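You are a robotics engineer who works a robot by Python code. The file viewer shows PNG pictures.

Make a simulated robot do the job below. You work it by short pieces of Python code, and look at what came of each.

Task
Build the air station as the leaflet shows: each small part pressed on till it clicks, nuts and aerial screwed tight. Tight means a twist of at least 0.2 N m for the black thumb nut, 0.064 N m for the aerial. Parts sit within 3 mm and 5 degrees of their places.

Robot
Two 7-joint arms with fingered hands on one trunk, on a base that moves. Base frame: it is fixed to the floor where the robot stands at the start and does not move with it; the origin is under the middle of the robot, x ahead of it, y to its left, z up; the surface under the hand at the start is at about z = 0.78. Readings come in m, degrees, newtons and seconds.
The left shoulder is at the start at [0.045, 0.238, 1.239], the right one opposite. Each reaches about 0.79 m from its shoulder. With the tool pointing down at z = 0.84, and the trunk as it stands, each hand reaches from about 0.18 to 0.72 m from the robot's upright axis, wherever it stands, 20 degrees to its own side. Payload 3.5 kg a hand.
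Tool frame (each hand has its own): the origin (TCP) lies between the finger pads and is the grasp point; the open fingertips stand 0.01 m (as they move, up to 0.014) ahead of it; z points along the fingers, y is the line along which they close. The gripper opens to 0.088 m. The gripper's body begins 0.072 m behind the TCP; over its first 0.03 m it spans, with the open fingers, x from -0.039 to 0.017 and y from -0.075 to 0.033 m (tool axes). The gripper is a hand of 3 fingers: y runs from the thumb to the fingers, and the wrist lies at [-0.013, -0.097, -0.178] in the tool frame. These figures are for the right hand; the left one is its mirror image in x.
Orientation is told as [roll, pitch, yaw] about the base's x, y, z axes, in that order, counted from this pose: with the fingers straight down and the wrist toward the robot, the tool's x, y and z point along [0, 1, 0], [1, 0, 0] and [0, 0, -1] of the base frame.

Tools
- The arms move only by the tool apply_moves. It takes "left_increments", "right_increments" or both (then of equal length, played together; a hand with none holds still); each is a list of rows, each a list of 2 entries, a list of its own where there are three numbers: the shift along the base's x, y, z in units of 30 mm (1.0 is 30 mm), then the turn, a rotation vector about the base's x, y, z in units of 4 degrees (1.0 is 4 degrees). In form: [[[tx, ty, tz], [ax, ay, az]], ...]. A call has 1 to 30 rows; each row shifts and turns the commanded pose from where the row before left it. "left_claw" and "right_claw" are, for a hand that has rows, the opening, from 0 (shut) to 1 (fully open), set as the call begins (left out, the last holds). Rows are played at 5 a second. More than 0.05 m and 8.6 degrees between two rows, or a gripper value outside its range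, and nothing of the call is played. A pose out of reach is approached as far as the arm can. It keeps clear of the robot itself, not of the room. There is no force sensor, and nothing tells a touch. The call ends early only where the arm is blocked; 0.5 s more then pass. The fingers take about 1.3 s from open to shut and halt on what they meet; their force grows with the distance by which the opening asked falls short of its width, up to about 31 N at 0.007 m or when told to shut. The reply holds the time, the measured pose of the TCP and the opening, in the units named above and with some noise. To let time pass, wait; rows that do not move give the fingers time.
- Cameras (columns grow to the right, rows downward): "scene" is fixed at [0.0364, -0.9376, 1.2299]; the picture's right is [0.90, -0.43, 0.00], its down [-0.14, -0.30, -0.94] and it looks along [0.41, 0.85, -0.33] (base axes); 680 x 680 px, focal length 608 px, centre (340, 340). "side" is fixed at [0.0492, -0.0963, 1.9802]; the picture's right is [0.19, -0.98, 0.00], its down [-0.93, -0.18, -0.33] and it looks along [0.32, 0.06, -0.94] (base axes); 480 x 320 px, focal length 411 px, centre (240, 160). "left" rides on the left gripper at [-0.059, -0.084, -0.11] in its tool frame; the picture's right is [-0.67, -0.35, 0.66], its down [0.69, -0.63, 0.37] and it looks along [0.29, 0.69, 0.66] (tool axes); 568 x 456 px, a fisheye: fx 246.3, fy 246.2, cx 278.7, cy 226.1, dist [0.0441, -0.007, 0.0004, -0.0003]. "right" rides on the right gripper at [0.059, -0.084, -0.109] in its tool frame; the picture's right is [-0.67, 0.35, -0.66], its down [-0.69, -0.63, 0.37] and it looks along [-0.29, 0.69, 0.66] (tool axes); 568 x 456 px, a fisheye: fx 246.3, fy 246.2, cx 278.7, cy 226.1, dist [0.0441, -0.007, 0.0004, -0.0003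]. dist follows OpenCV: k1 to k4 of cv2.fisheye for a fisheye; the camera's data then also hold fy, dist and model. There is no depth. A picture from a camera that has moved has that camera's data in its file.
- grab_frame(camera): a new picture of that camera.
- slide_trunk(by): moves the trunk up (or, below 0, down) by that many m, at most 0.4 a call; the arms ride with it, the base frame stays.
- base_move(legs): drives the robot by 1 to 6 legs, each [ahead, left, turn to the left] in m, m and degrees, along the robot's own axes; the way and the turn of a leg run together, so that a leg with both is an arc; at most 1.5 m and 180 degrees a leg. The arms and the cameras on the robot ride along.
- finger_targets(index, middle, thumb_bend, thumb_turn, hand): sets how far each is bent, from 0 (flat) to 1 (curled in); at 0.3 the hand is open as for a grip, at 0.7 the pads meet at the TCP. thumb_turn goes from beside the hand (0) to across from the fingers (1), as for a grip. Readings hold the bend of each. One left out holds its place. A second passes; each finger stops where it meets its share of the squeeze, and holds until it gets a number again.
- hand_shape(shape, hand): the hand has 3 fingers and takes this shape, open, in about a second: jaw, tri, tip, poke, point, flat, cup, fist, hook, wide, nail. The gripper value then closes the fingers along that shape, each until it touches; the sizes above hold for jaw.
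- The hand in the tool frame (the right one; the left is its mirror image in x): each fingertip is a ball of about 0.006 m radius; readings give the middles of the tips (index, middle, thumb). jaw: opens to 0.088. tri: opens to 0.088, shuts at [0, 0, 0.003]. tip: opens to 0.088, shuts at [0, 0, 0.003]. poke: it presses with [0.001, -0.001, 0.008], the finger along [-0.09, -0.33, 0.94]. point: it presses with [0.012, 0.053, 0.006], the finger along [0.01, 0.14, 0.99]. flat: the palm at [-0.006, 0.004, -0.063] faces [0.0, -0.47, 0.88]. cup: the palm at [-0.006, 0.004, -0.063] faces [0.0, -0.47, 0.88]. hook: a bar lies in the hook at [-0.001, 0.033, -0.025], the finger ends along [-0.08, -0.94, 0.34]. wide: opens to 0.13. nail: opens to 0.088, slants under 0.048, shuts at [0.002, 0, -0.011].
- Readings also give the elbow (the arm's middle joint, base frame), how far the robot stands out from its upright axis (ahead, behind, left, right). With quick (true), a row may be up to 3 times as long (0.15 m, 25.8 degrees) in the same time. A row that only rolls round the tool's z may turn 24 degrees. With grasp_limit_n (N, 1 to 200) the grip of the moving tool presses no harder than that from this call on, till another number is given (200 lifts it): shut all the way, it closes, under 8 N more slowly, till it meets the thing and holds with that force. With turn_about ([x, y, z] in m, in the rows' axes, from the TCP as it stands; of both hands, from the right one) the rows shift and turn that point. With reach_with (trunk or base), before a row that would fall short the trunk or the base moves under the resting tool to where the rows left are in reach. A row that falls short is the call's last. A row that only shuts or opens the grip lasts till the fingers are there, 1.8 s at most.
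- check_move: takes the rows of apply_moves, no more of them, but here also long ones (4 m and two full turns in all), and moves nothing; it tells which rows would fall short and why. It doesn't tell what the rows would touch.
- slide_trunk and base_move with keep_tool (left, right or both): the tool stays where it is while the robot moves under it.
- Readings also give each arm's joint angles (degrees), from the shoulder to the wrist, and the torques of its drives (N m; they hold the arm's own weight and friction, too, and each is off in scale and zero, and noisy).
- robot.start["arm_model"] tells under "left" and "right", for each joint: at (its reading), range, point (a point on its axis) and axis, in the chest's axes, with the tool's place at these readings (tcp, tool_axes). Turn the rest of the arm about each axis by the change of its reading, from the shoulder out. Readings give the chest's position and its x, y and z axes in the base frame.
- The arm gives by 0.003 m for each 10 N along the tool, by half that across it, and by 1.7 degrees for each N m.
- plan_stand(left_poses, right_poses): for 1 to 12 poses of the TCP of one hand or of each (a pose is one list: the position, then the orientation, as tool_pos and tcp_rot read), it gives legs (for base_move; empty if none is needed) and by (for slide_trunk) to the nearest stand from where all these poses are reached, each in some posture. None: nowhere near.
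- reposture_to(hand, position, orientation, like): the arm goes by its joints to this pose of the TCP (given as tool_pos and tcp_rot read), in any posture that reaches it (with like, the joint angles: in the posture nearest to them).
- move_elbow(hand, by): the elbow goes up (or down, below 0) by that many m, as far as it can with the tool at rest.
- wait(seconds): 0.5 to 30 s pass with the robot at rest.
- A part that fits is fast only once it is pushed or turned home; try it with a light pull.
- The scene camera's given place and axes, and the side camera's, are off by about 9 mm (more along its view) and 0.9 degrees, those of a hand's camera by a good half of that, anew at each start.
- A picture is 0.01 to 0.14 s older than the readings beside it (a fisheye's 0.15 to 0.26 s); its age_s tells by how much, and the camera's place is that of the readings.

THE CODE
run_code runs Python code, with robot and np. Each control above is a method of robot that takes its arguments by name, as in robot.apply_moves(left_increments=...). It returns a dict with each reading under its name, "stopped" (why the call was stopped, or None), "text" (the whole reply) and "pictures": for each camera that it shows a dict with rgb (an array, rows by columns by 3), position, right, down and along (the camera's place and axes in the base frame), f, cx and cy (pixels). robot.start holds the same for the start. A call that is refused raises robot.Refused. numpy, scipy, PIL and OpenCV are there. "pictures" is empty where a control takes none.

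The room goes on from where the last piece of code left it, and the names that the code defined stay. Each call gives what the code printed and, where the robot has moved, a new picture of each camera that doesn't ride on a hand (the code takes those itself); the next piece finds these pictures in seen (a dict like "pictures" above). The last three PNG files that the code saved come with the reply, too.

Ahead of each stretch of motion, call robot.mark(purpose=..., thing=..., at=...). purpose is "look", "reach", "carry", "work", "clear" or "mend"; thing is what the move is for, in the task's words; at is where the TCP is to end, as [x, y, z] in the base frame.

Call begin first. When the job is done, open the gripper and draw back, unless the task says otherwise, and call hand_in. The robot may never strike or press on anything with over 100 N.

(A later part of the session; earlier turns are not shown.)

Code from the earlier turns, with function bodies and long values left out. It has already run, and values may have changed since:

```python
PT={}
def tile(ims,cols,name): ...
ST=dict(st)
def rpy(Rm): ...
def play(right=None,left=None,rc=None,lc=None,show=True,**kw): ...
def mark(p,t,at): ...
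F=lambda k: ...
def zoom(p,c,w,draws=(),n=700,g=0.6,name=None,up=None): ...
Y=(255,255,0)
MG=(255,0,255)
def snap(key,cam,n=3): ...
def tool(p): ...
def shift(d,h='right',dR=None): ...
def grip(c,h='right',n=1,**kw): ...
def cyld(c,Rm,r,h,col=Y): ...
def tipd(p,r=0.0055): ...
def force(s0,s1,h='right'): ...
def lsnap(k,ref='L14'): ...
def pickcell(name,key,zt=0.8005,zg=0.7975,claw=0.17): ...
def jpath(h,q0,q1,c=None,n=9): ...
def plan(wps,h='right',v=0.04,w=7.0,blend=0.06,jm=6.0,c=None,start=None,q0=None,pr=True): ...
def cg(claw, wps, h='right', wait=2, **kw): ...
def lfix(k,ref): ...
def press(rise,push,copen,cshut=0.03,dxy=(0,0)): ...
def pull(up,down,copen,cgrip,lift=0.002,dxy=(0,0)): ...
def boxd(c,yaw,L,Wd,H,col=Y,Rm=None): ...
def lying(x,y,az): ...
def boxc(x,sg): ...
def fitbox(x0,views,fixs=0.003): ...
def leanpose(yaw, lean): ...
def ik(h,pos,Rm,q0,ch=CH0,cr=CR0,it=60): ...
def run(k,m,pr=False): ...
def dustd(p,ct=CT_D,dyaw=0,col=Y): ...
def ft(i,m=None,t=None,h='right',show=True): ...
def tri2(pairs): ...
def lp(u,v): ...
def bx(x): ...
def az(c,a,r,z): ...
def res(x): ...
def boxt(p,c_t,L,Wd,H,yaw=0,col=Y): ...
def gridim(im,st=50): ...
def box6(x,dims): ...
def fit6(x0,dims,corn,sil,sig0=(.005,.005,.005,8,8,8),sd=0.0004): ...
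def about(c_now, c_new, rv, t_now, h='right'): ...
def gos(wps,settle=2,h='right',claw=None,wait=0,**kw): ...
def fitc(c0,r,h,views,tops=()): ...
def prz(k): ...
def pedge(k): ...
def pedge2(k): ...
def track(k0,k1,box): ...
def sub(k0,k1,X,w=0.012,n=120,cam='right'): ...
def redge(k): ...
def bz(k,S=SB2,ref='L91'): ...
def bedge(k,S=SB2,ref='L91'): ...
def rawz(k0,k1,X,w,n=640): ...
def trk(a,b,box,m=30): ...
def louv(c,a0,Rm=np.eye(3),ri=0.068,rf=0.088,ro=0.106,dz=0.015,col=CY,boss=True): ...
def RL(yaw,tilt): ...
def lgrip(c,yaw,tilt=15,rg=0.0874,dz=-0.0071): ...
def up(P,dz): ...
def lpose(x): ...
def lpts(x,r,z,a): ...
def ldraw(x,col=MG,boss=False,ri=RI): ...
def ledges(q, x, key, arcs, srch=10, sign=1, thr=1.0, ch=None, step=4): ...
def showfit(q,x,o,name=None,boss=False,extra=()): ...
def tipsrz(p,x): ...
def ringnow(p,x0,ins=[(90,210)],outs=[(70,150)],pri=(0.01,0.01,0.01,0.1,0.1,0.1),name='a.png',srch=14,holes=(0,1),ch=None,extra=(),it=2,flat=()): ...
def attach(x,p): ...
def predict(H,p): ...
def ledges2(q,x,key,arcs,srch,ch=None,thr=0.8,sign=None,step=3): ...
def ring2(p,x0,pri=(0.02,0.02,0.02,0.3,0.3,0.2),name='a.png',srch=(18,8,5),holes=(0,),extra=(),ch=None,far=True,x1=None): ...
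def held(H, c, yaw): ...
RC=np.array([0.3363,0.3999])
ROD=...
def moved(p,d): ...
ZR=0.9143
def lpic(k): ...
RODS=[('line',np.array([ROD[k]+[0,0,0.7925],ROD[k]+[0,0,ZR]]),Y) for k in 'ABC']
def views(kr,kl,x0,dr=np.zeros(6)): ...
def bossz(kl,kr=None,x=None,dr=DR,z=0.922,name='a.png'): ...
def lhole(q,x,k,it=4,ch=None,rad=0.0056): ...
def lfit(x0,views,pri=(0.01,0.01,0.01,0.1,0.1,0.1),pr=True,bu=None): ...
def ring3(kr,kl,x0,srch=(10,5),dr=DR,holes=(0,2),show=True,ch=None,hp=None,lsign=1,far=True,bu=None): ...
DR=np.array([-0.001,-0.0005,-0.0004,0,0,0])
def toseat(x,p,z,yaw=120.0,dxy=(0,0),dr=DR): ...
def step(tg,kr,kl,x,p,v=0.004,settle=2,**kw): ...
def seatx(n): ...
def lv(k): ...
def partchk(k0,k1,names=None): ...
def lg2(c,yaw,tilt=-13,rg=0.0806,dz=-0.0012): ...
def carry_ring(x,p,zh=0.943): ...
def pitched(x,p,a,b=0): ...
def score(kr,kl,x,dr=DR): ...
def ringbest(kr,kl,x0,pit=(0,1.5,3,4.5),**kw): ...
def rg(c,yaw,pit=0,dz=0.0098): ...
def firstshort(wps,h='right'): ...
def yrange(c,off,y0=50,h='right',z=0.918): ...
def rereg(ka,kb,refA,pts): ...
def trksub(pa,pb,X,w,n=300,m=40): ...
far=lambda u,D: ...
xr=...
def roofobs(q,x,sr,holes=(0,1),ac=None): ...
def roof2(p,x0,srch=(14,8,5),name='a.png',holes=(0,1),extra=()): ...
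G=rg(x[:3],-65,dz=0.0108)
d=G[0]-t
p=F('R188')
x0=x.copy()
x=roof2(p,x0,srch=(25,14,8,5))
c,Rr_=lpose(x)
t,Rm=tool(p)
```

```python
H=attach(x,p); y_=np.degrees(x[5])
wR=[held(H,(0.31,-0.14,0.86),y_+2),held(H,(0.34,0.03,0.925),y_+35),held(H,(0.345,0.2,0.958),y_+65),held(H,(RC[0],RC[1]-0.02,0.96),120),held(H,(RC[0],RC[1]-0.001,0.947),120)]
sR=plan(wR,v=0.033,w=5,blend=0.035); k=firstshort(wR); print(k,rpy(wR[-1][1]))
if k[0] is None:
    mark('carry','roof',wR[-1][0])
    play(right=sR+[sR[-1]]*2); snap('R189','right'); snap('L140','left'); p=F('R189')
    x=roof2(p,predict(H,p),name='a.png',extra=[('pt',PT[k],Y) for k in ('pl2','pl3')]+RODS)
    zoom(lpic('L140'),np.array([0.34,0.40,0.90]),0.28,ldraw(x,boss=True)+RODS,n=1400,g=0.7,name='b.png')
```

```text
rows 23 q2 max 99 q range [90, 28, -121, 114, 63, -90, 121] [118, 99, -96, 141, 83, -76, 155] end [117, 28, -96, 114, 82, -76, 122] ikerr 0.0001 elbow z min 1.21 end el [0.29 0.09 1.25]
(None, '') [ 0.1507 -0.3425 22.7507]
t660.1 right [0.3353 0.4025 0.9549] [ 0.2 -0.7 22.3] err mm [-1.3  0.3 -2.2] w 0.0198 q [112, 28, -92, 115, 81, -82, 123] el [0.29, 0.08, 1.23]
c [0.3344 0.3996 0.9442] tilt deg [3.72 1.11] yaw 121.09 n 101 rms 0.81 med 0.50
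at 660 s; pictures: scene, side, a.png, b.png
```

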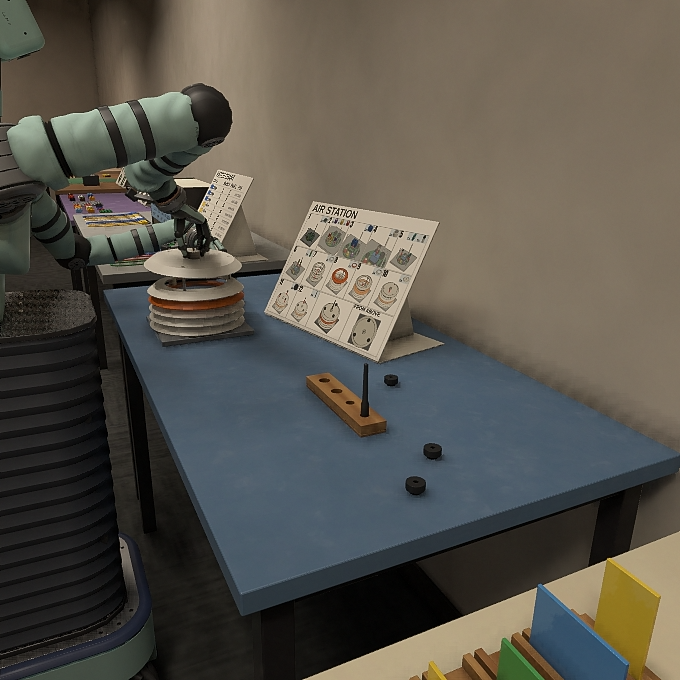

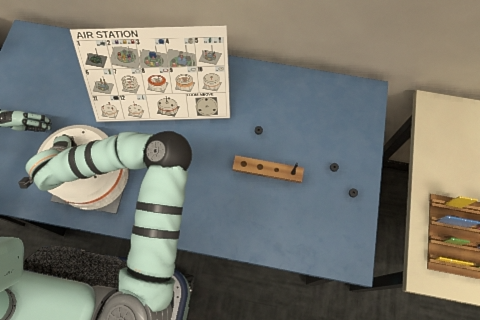

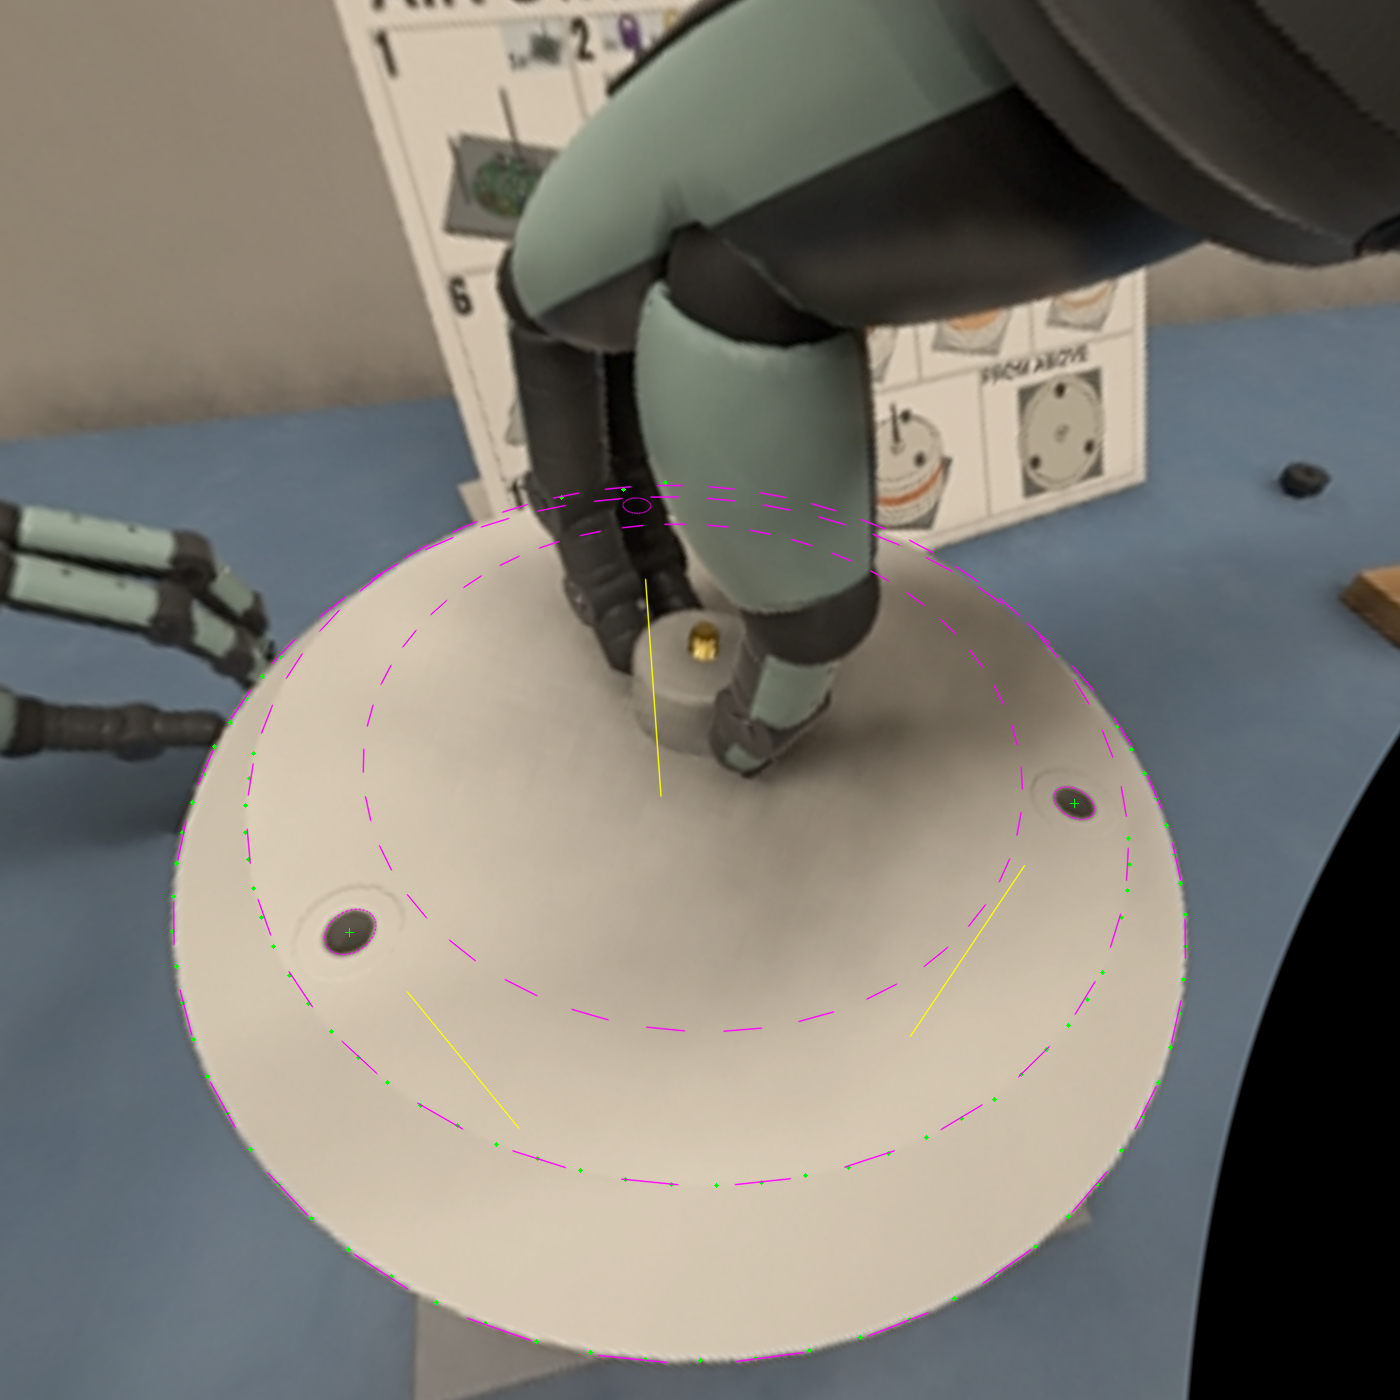

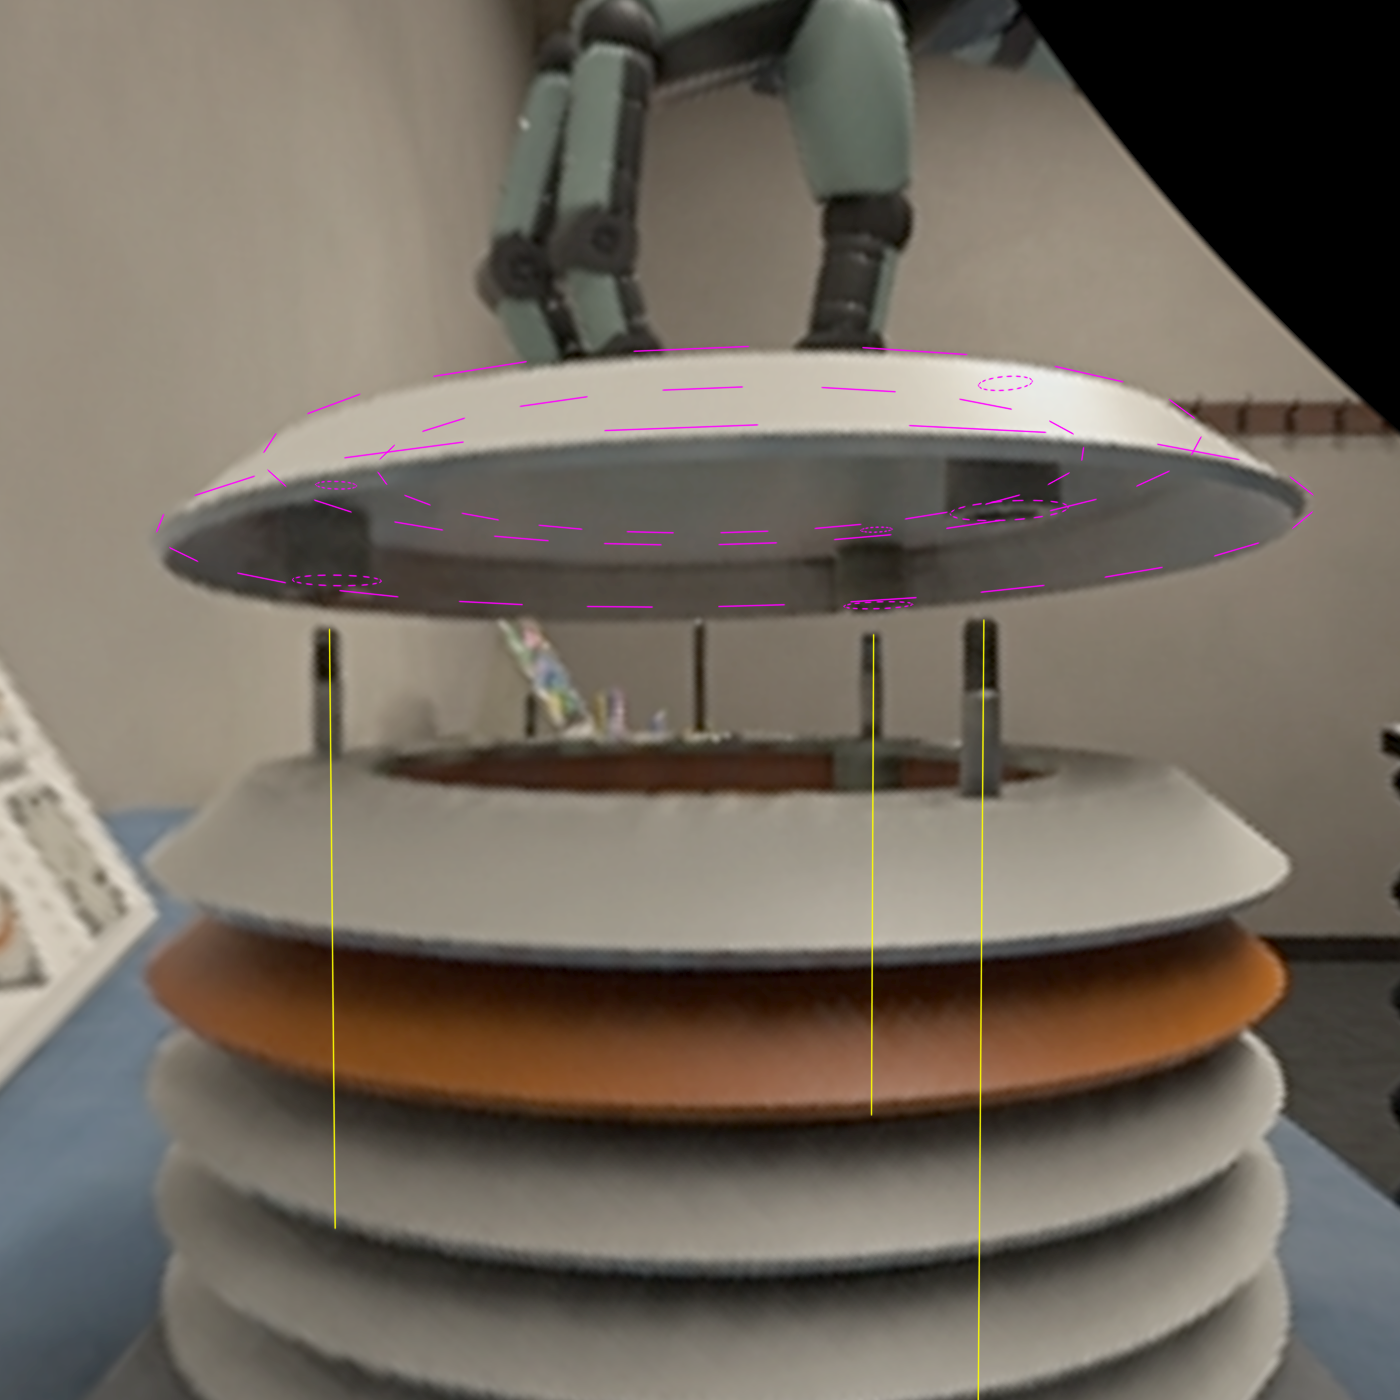

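```python
snap('R190','right'); snap('L141','left'); p=F('R190')
ims=[]
for pp in (moved(F('R181'),DR),p):
    for k in ('pl3','pl2'):
        X=PT[k].copy(); ims.append(zoom(pp,X,0.05,[('line',np.array([X+[0.02,0,0],X,X+[0,0.02*(1 if k=='pl2' else -1),0]]),Y)],n=600,g=0.7)['im'])
tile(ims,2,'a.png')
LC=np.array([[0.494,0.45,0.781],[0.59,0.04,0.781]])
tile([zoom(pp,X,0.12,[('pt',X,Y)],n=600,g=0.7)['im'] for pp in (moved(F('R181'),DR),p) for X in (np.array([0.427,0.546,0.88]),LC[1])],2,'b.png')
```

```text
at 660 s; pictures: a.png, b.png
```

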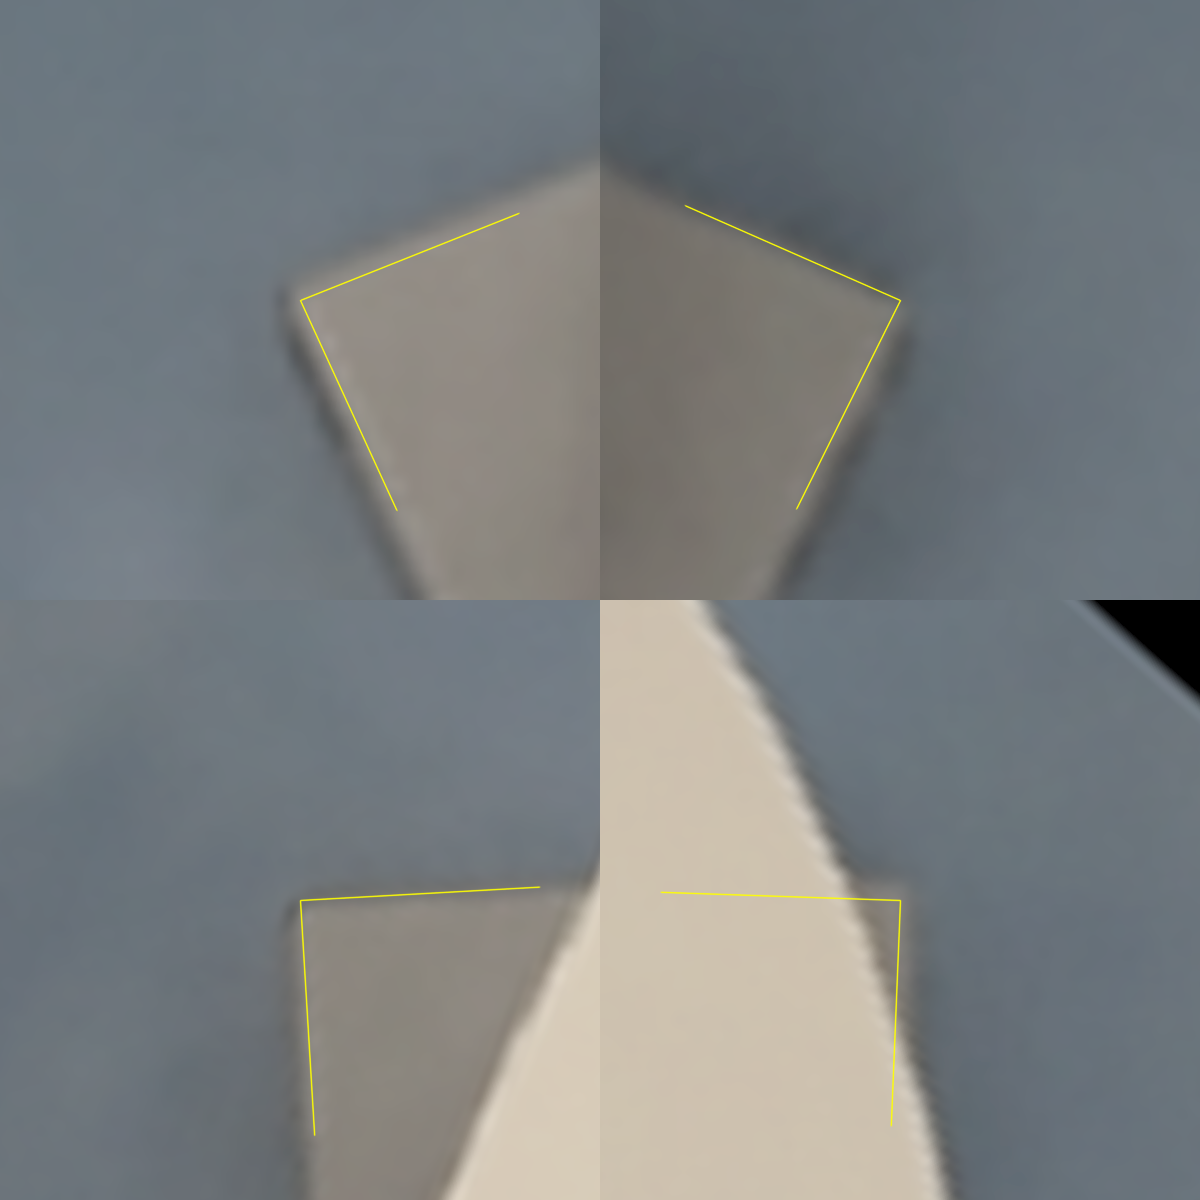

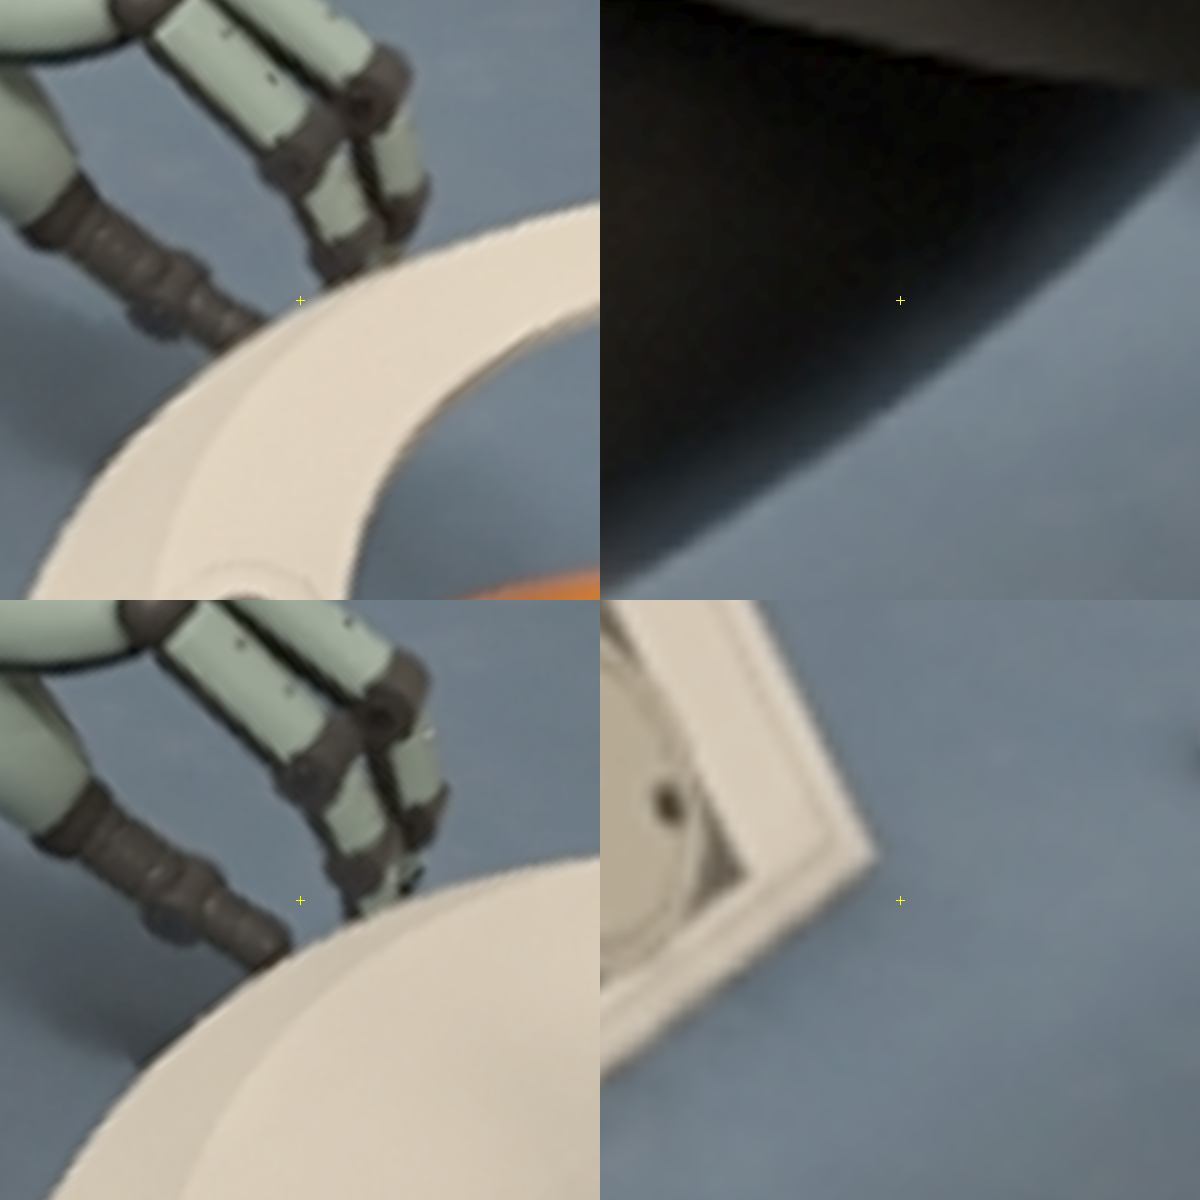

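```python
DR=np.array([0.0,0.001,-0.001,0,0,0])
def roof3(kr,kl,x0,srch=(14,8,5),dr=None,holes=(0,1),show=False,bu=None):
    dr=DR if dr is None else dr; p=moved(F(kr),dr); qr=zoom(p,lpose(x0)[0],0.30,(),n=1400,g=0.8); ql=zoom(lpic(kl),np.array([0.340,0.40,0.90]),0.28,(),n=1400,g=0.7); x=np.array(x0)
    for i,sr in enumerate(srch):
        o=roofobs(qr,x,sr,holes); o['flat']=o['flat'][:0] if len(o['flat'])<10 else o['flat']; al=90-np.degrees(x[5])
        ol={'out':ledges(ql,x,'out',[(al-55,al+55)],srch=sr,sign=1),'flat':ledges2(ql,x,'flat',[(al-55,al-15),(al+20,al+50)],sr)}
        x=lfit(x0,[(qr,o,2.5),(ql,ol,1.5)],pri=(0.02,0.02,0.02,0.3,0.3,0.2),pr=i==len(srch)-1,bu=bu)
    for b in [lpts(x,0.078,-0.019,np.radians(120*k)) for k in range(3)]:
        k=min(ROD,key=lambda k:np.linalg.norm((ROD[k]-b)[:2])); print(k,'boss-rod mm',((b-ROD[k]-[0,0,ZR])*1000).round(1),end='  ')
    print()
    if show: showfit(qr,x,o,'b.png',boss=True,extra=RODS); showfit(ql,x,ol,'c.png',boss=True,extra=RODS)
    return x
x=roof3('R190','L141',x+np.r_[DR],show=True); bossz('L141',None,x,z=0.922)
```

```text
c [0.3344 0.4006 0.9429] tilt deg [3.74 1.46] yaw 121.13 n 157 rms 0.66 med 0.43 
A boss-rod mm [-3.6  1.  15.1]  B boss-rod mm [-1.1  1.3  6.2]  C boss-rod mm [-2.4  3.5  7.8]
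at 660 s; pictures: b.png, c.png, a.png
```

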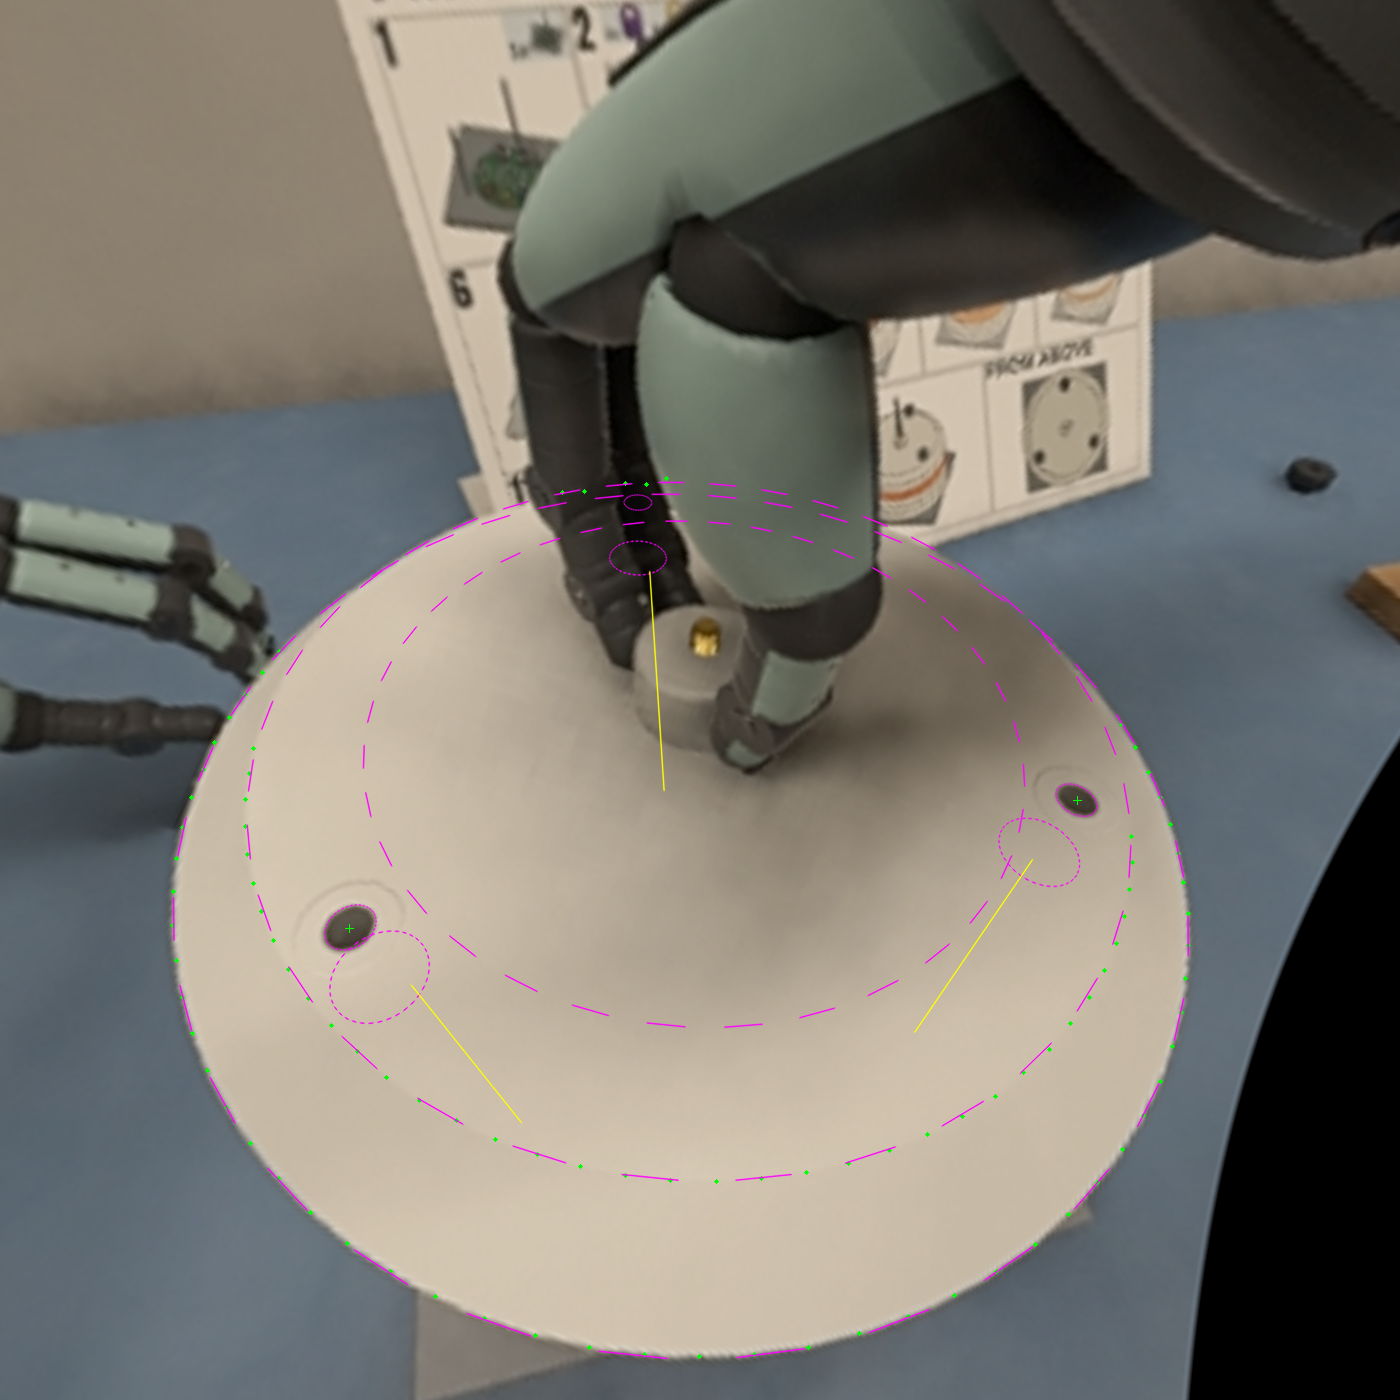

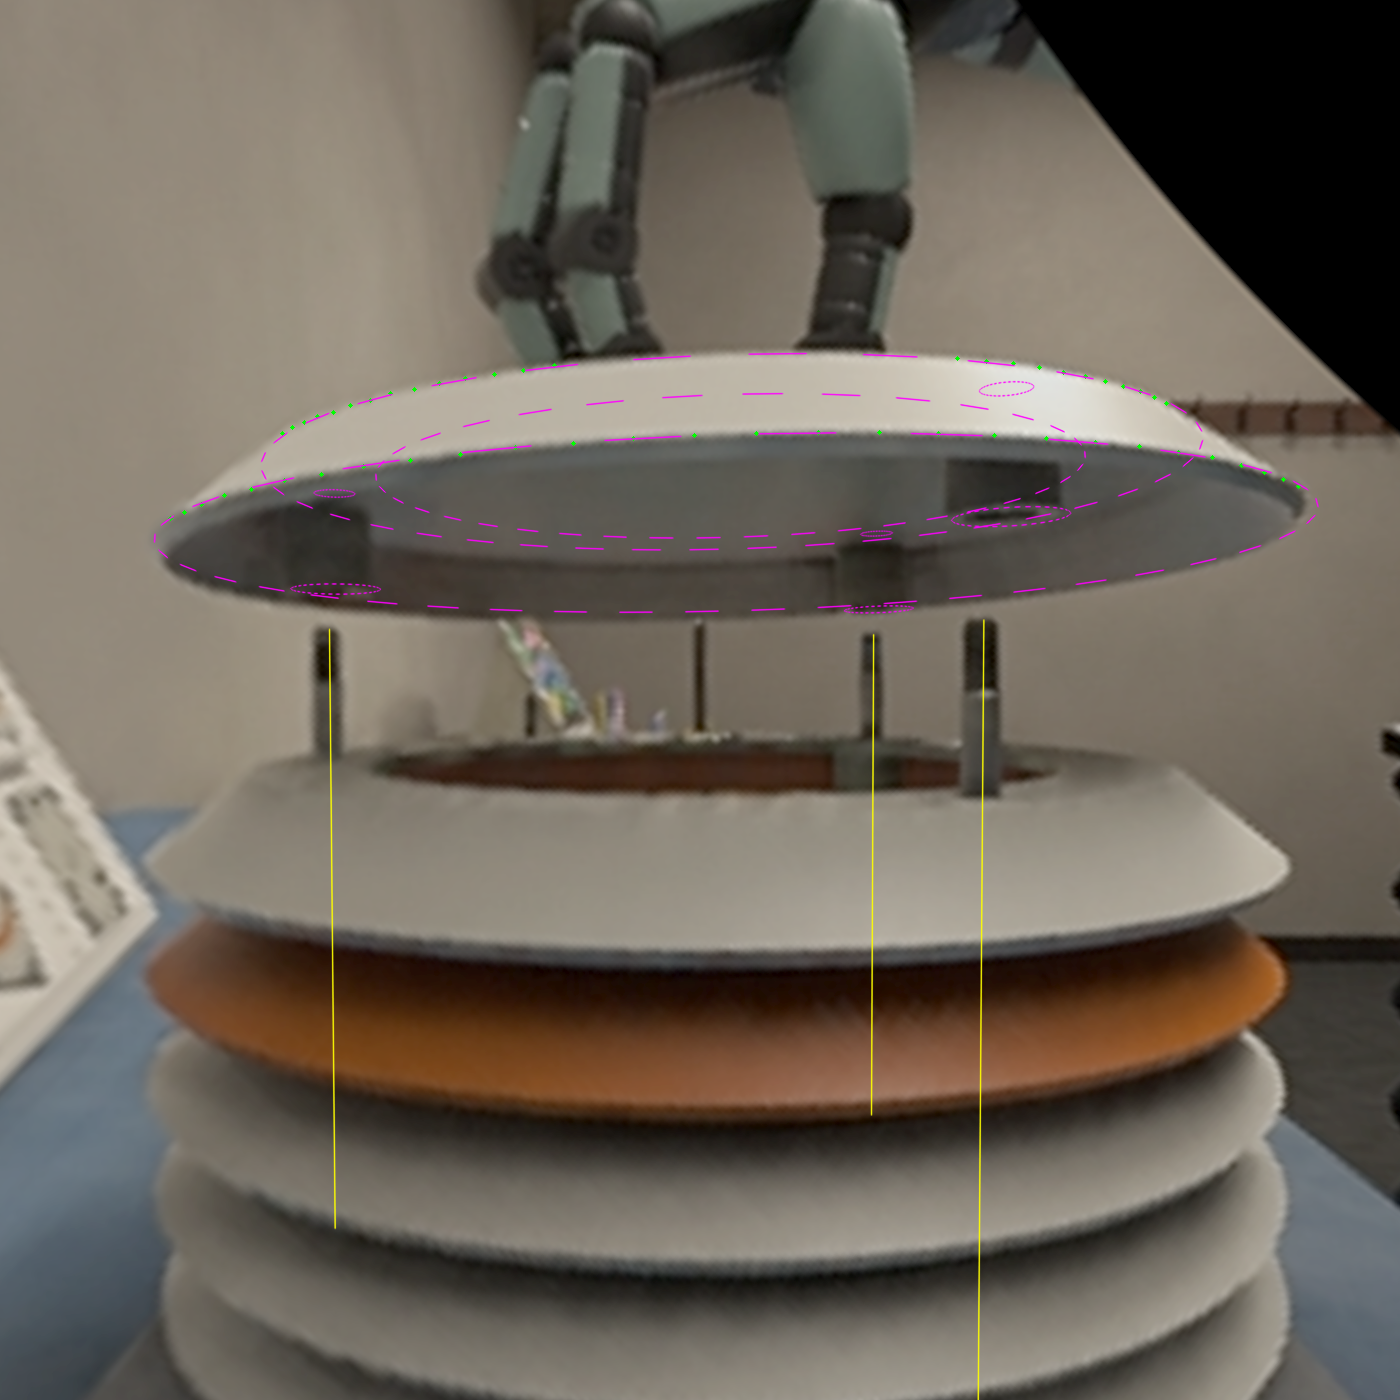

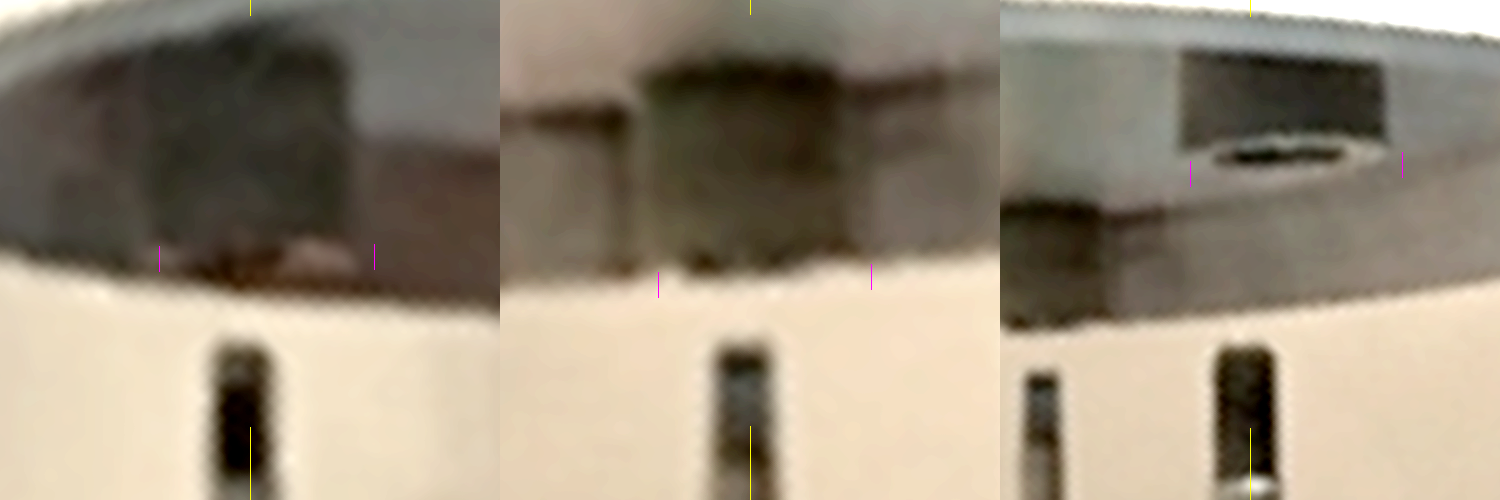

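```python
DR=np.array([0.001,0.001,-0.001,0,0,0]); x[0]+=0.001
def rstep(tg,kr,kl,x,p,v=0.004,settle=2,w=1.5,**kw):
    H=attach(x,moved(p,DR)); s0=dict(ST); gos(tg,settle=settle,v=v,w=w,ease=False,blend=0.0005); print('force',force(s0,ST).round(1))
    snap(kr,'right'); snap(kl,'left'); p=F(kr); x0=predict(H,moved(p,DR)); x=roof3(kr,kl,x0,**kw); return x,p
x,p=rstep([toseat(x,p,0.9375,dr=DR)],'R191','L142',x,p); bossz('L142',None,x,z=0.917)
```

```text
t661.2 right [0.3358 0.4022 0.9511] [-4.  -0.6 21.2] err mm [-1.5 -0.  -0.4] w 0.0198 q [114, 25, -94, 113, 84, -86, 124] el [0.29, 0.1, 1.24]
force [ 0.5 -0.8 -0.2]
c [0.3366 0.3997 0.9379] tilt deg [0.2  0.81] yaw 120.06 n 146 rms 0.66 med 0.42 
A boss-rod mm [-0.  -0.1  5.4]  B boss-rod mm [ 0.1 -0.1  5. ]  C boss-rod mm [ 0.  -0.   3.5]
at 661 s; pictures: scene, side, a.png
```

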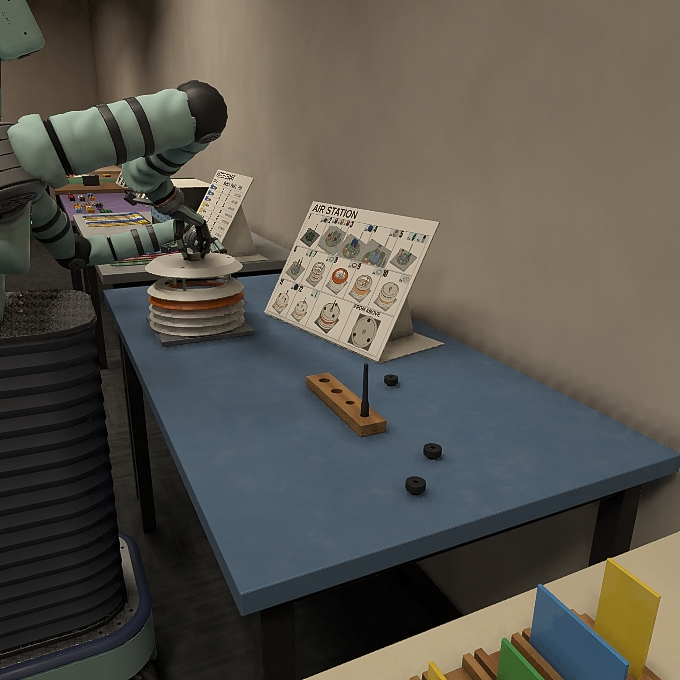

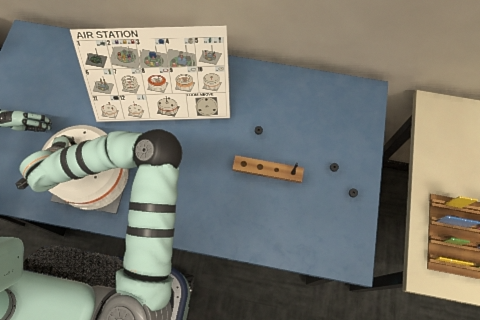

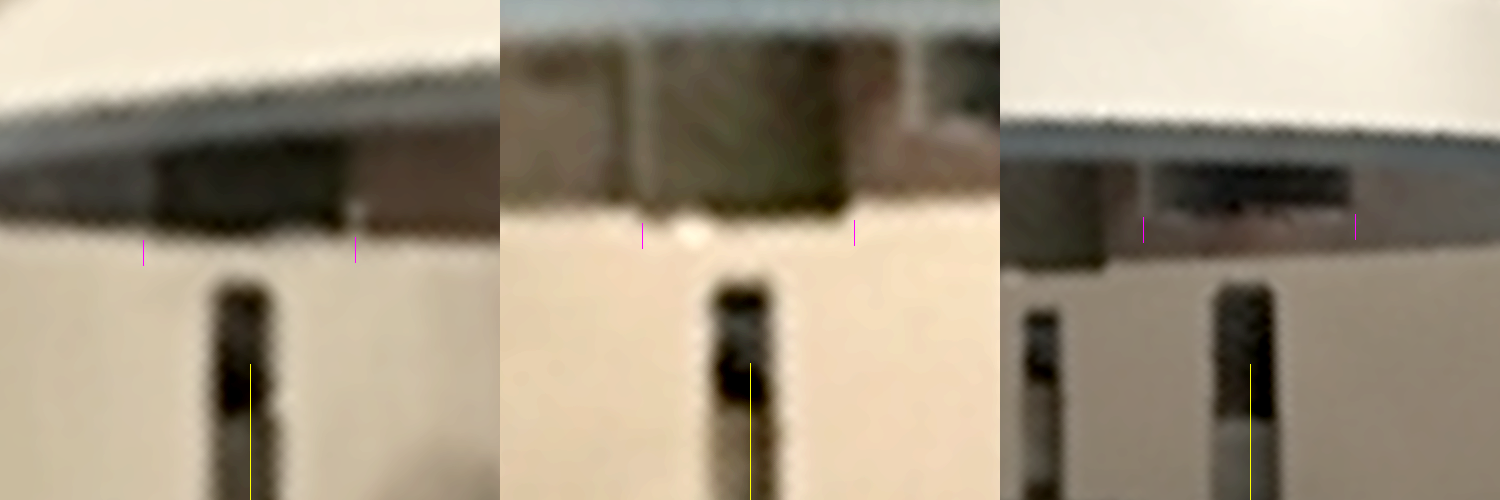

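```python
x,p=rstep([toseat(x,p,0.9345,dxy=(0.0006,0),dr=DR),toseat(x,p,0.925,dxy=(0.0006,0),dr=DR)],'R192','L143',x,p,v=0.003,settle=1,w=0.6); bossz('L143',None,x,z=0.912)
```

```text
t662.5 right [0.3364 0.4023 0.9374] [-4.4 -0.8 21.3] err mm [-1.  -0.1 -1.2] w 0.0198 q [113, 24, -95, 112, 82, -86, 125] el [0.29, 0.11, 1.23]
force [-0.   1.5  0.3]
c [0.3371 0.3994 0.9252] tilt deg [0.13 0.36] yaw 119.89 n 149 rms 0.51 med 0.25 
A boss-rod mm [ 0.8 -0.4 -7.7]  B boss-rod mm [ 0.5 -0.4 -8. ]  C boss-rod mm [ 0.7 -0.6 -8.6]
at 663 s; pictures: scene, side, a.png
```

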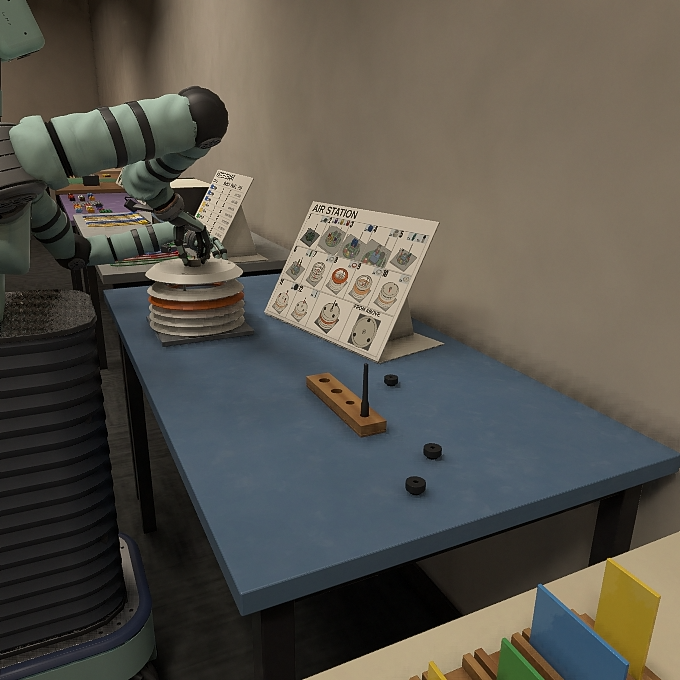

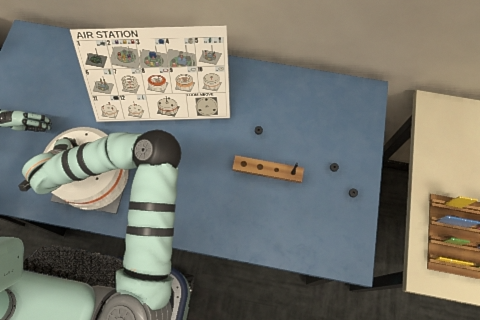

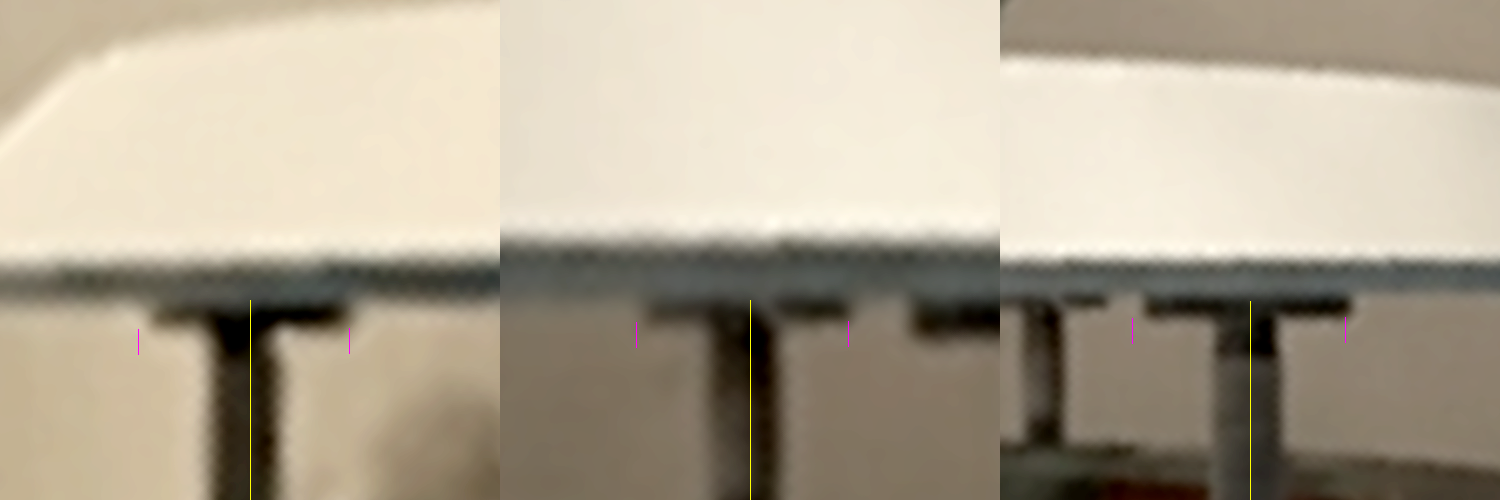

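```python
tg=toseat(x,p,0.9068,dxy=(0.0009,-0.0002),dr=DR); mark('carry','roof',tg[0])
x,p=rstep([tg],'R193','L144',x,p,v=0.005,settle=1,w=0.6)
tile([zoom(moved(p,DR),x[:3],0.30,ldraw(x),n=750,g=0.8)['im'],zoom(lpic('L144'),np.array([*RC,0.88]),0.26,ldraw(seatx(6)),n=750,g=0.8)['im']],2,'a.png')
```

```text
t663.6 right [0.337  0.4022 0.9199] [-4.4 -1.4 21.2] err mm [-0.4 -0.6 -0.3] w 0.0196 q [111, 23, -96, 112, 78, -86, 127] el [0.29, 0.11, 1.22]
force [-0.2 -0.3  2.4]
c [0.3373 0.4004 0.909 ] tilt deg [1.27 0.21] yaw 119.78 n 106 rms 0.96 med 0.58 
A boss-rod mm [  1.2   1.1 -22.7]  B boss-rod mm [  0.7   1.1 -25.7]  C boss-rod mm [  1.    0.7 -24.6]
at 664 s; pictures: scene, side, a.png
```

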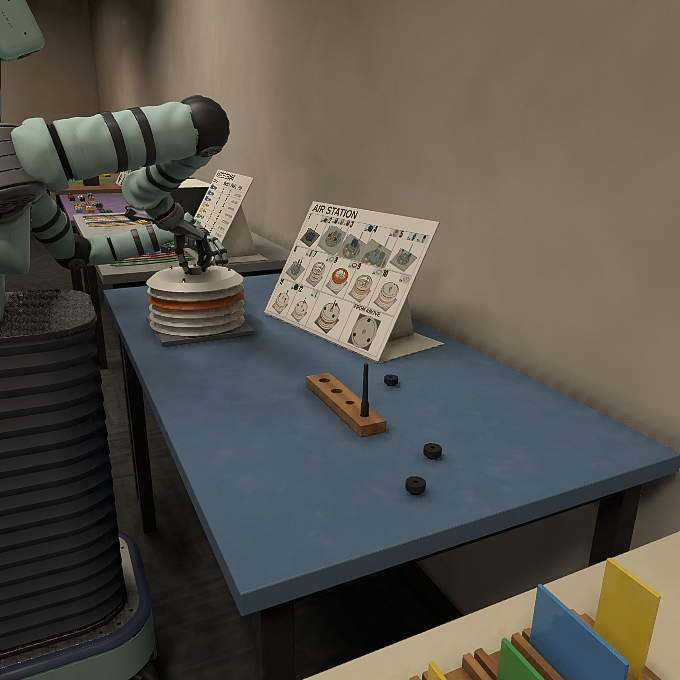

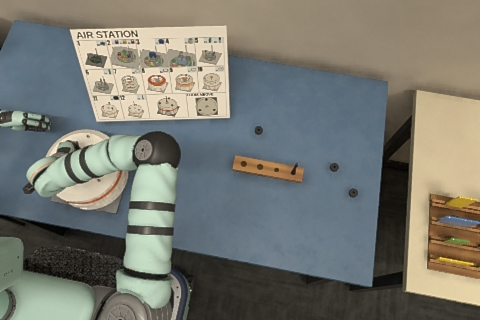

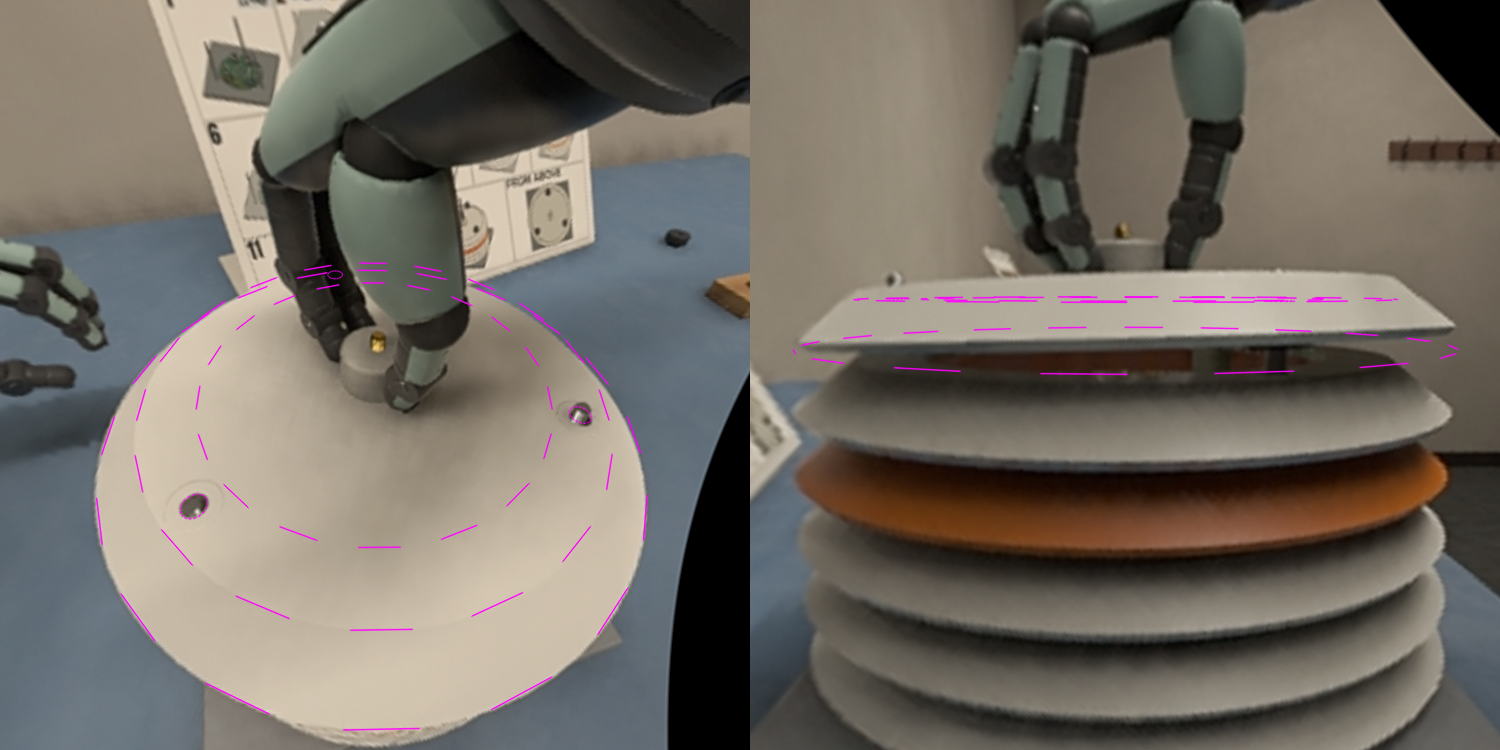

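```python
snap('R194','right'); snap('L145','left'); p=F('R194'); x0=x.copy(); x0[3]=np.radians(2.8); x0[2]=0.910; x=roof3('R194','L145',x0,srch=(20,10,5),holes=(0,),show=True)
```

```text
c [0.3372 0.3995 0.9081] tilt deg [3.48 1.44] yaw 120.57 n 133 rms 0.93 med 0.64 
A boss-rod mm [ -0.2   0.2 -20.1]  B boss-rod mm [  1.1   0.5 -28.3]  C boss-rod mm [  0.4   1.6 -27.1]
at 664 s; pictures: b.png, c.png
```

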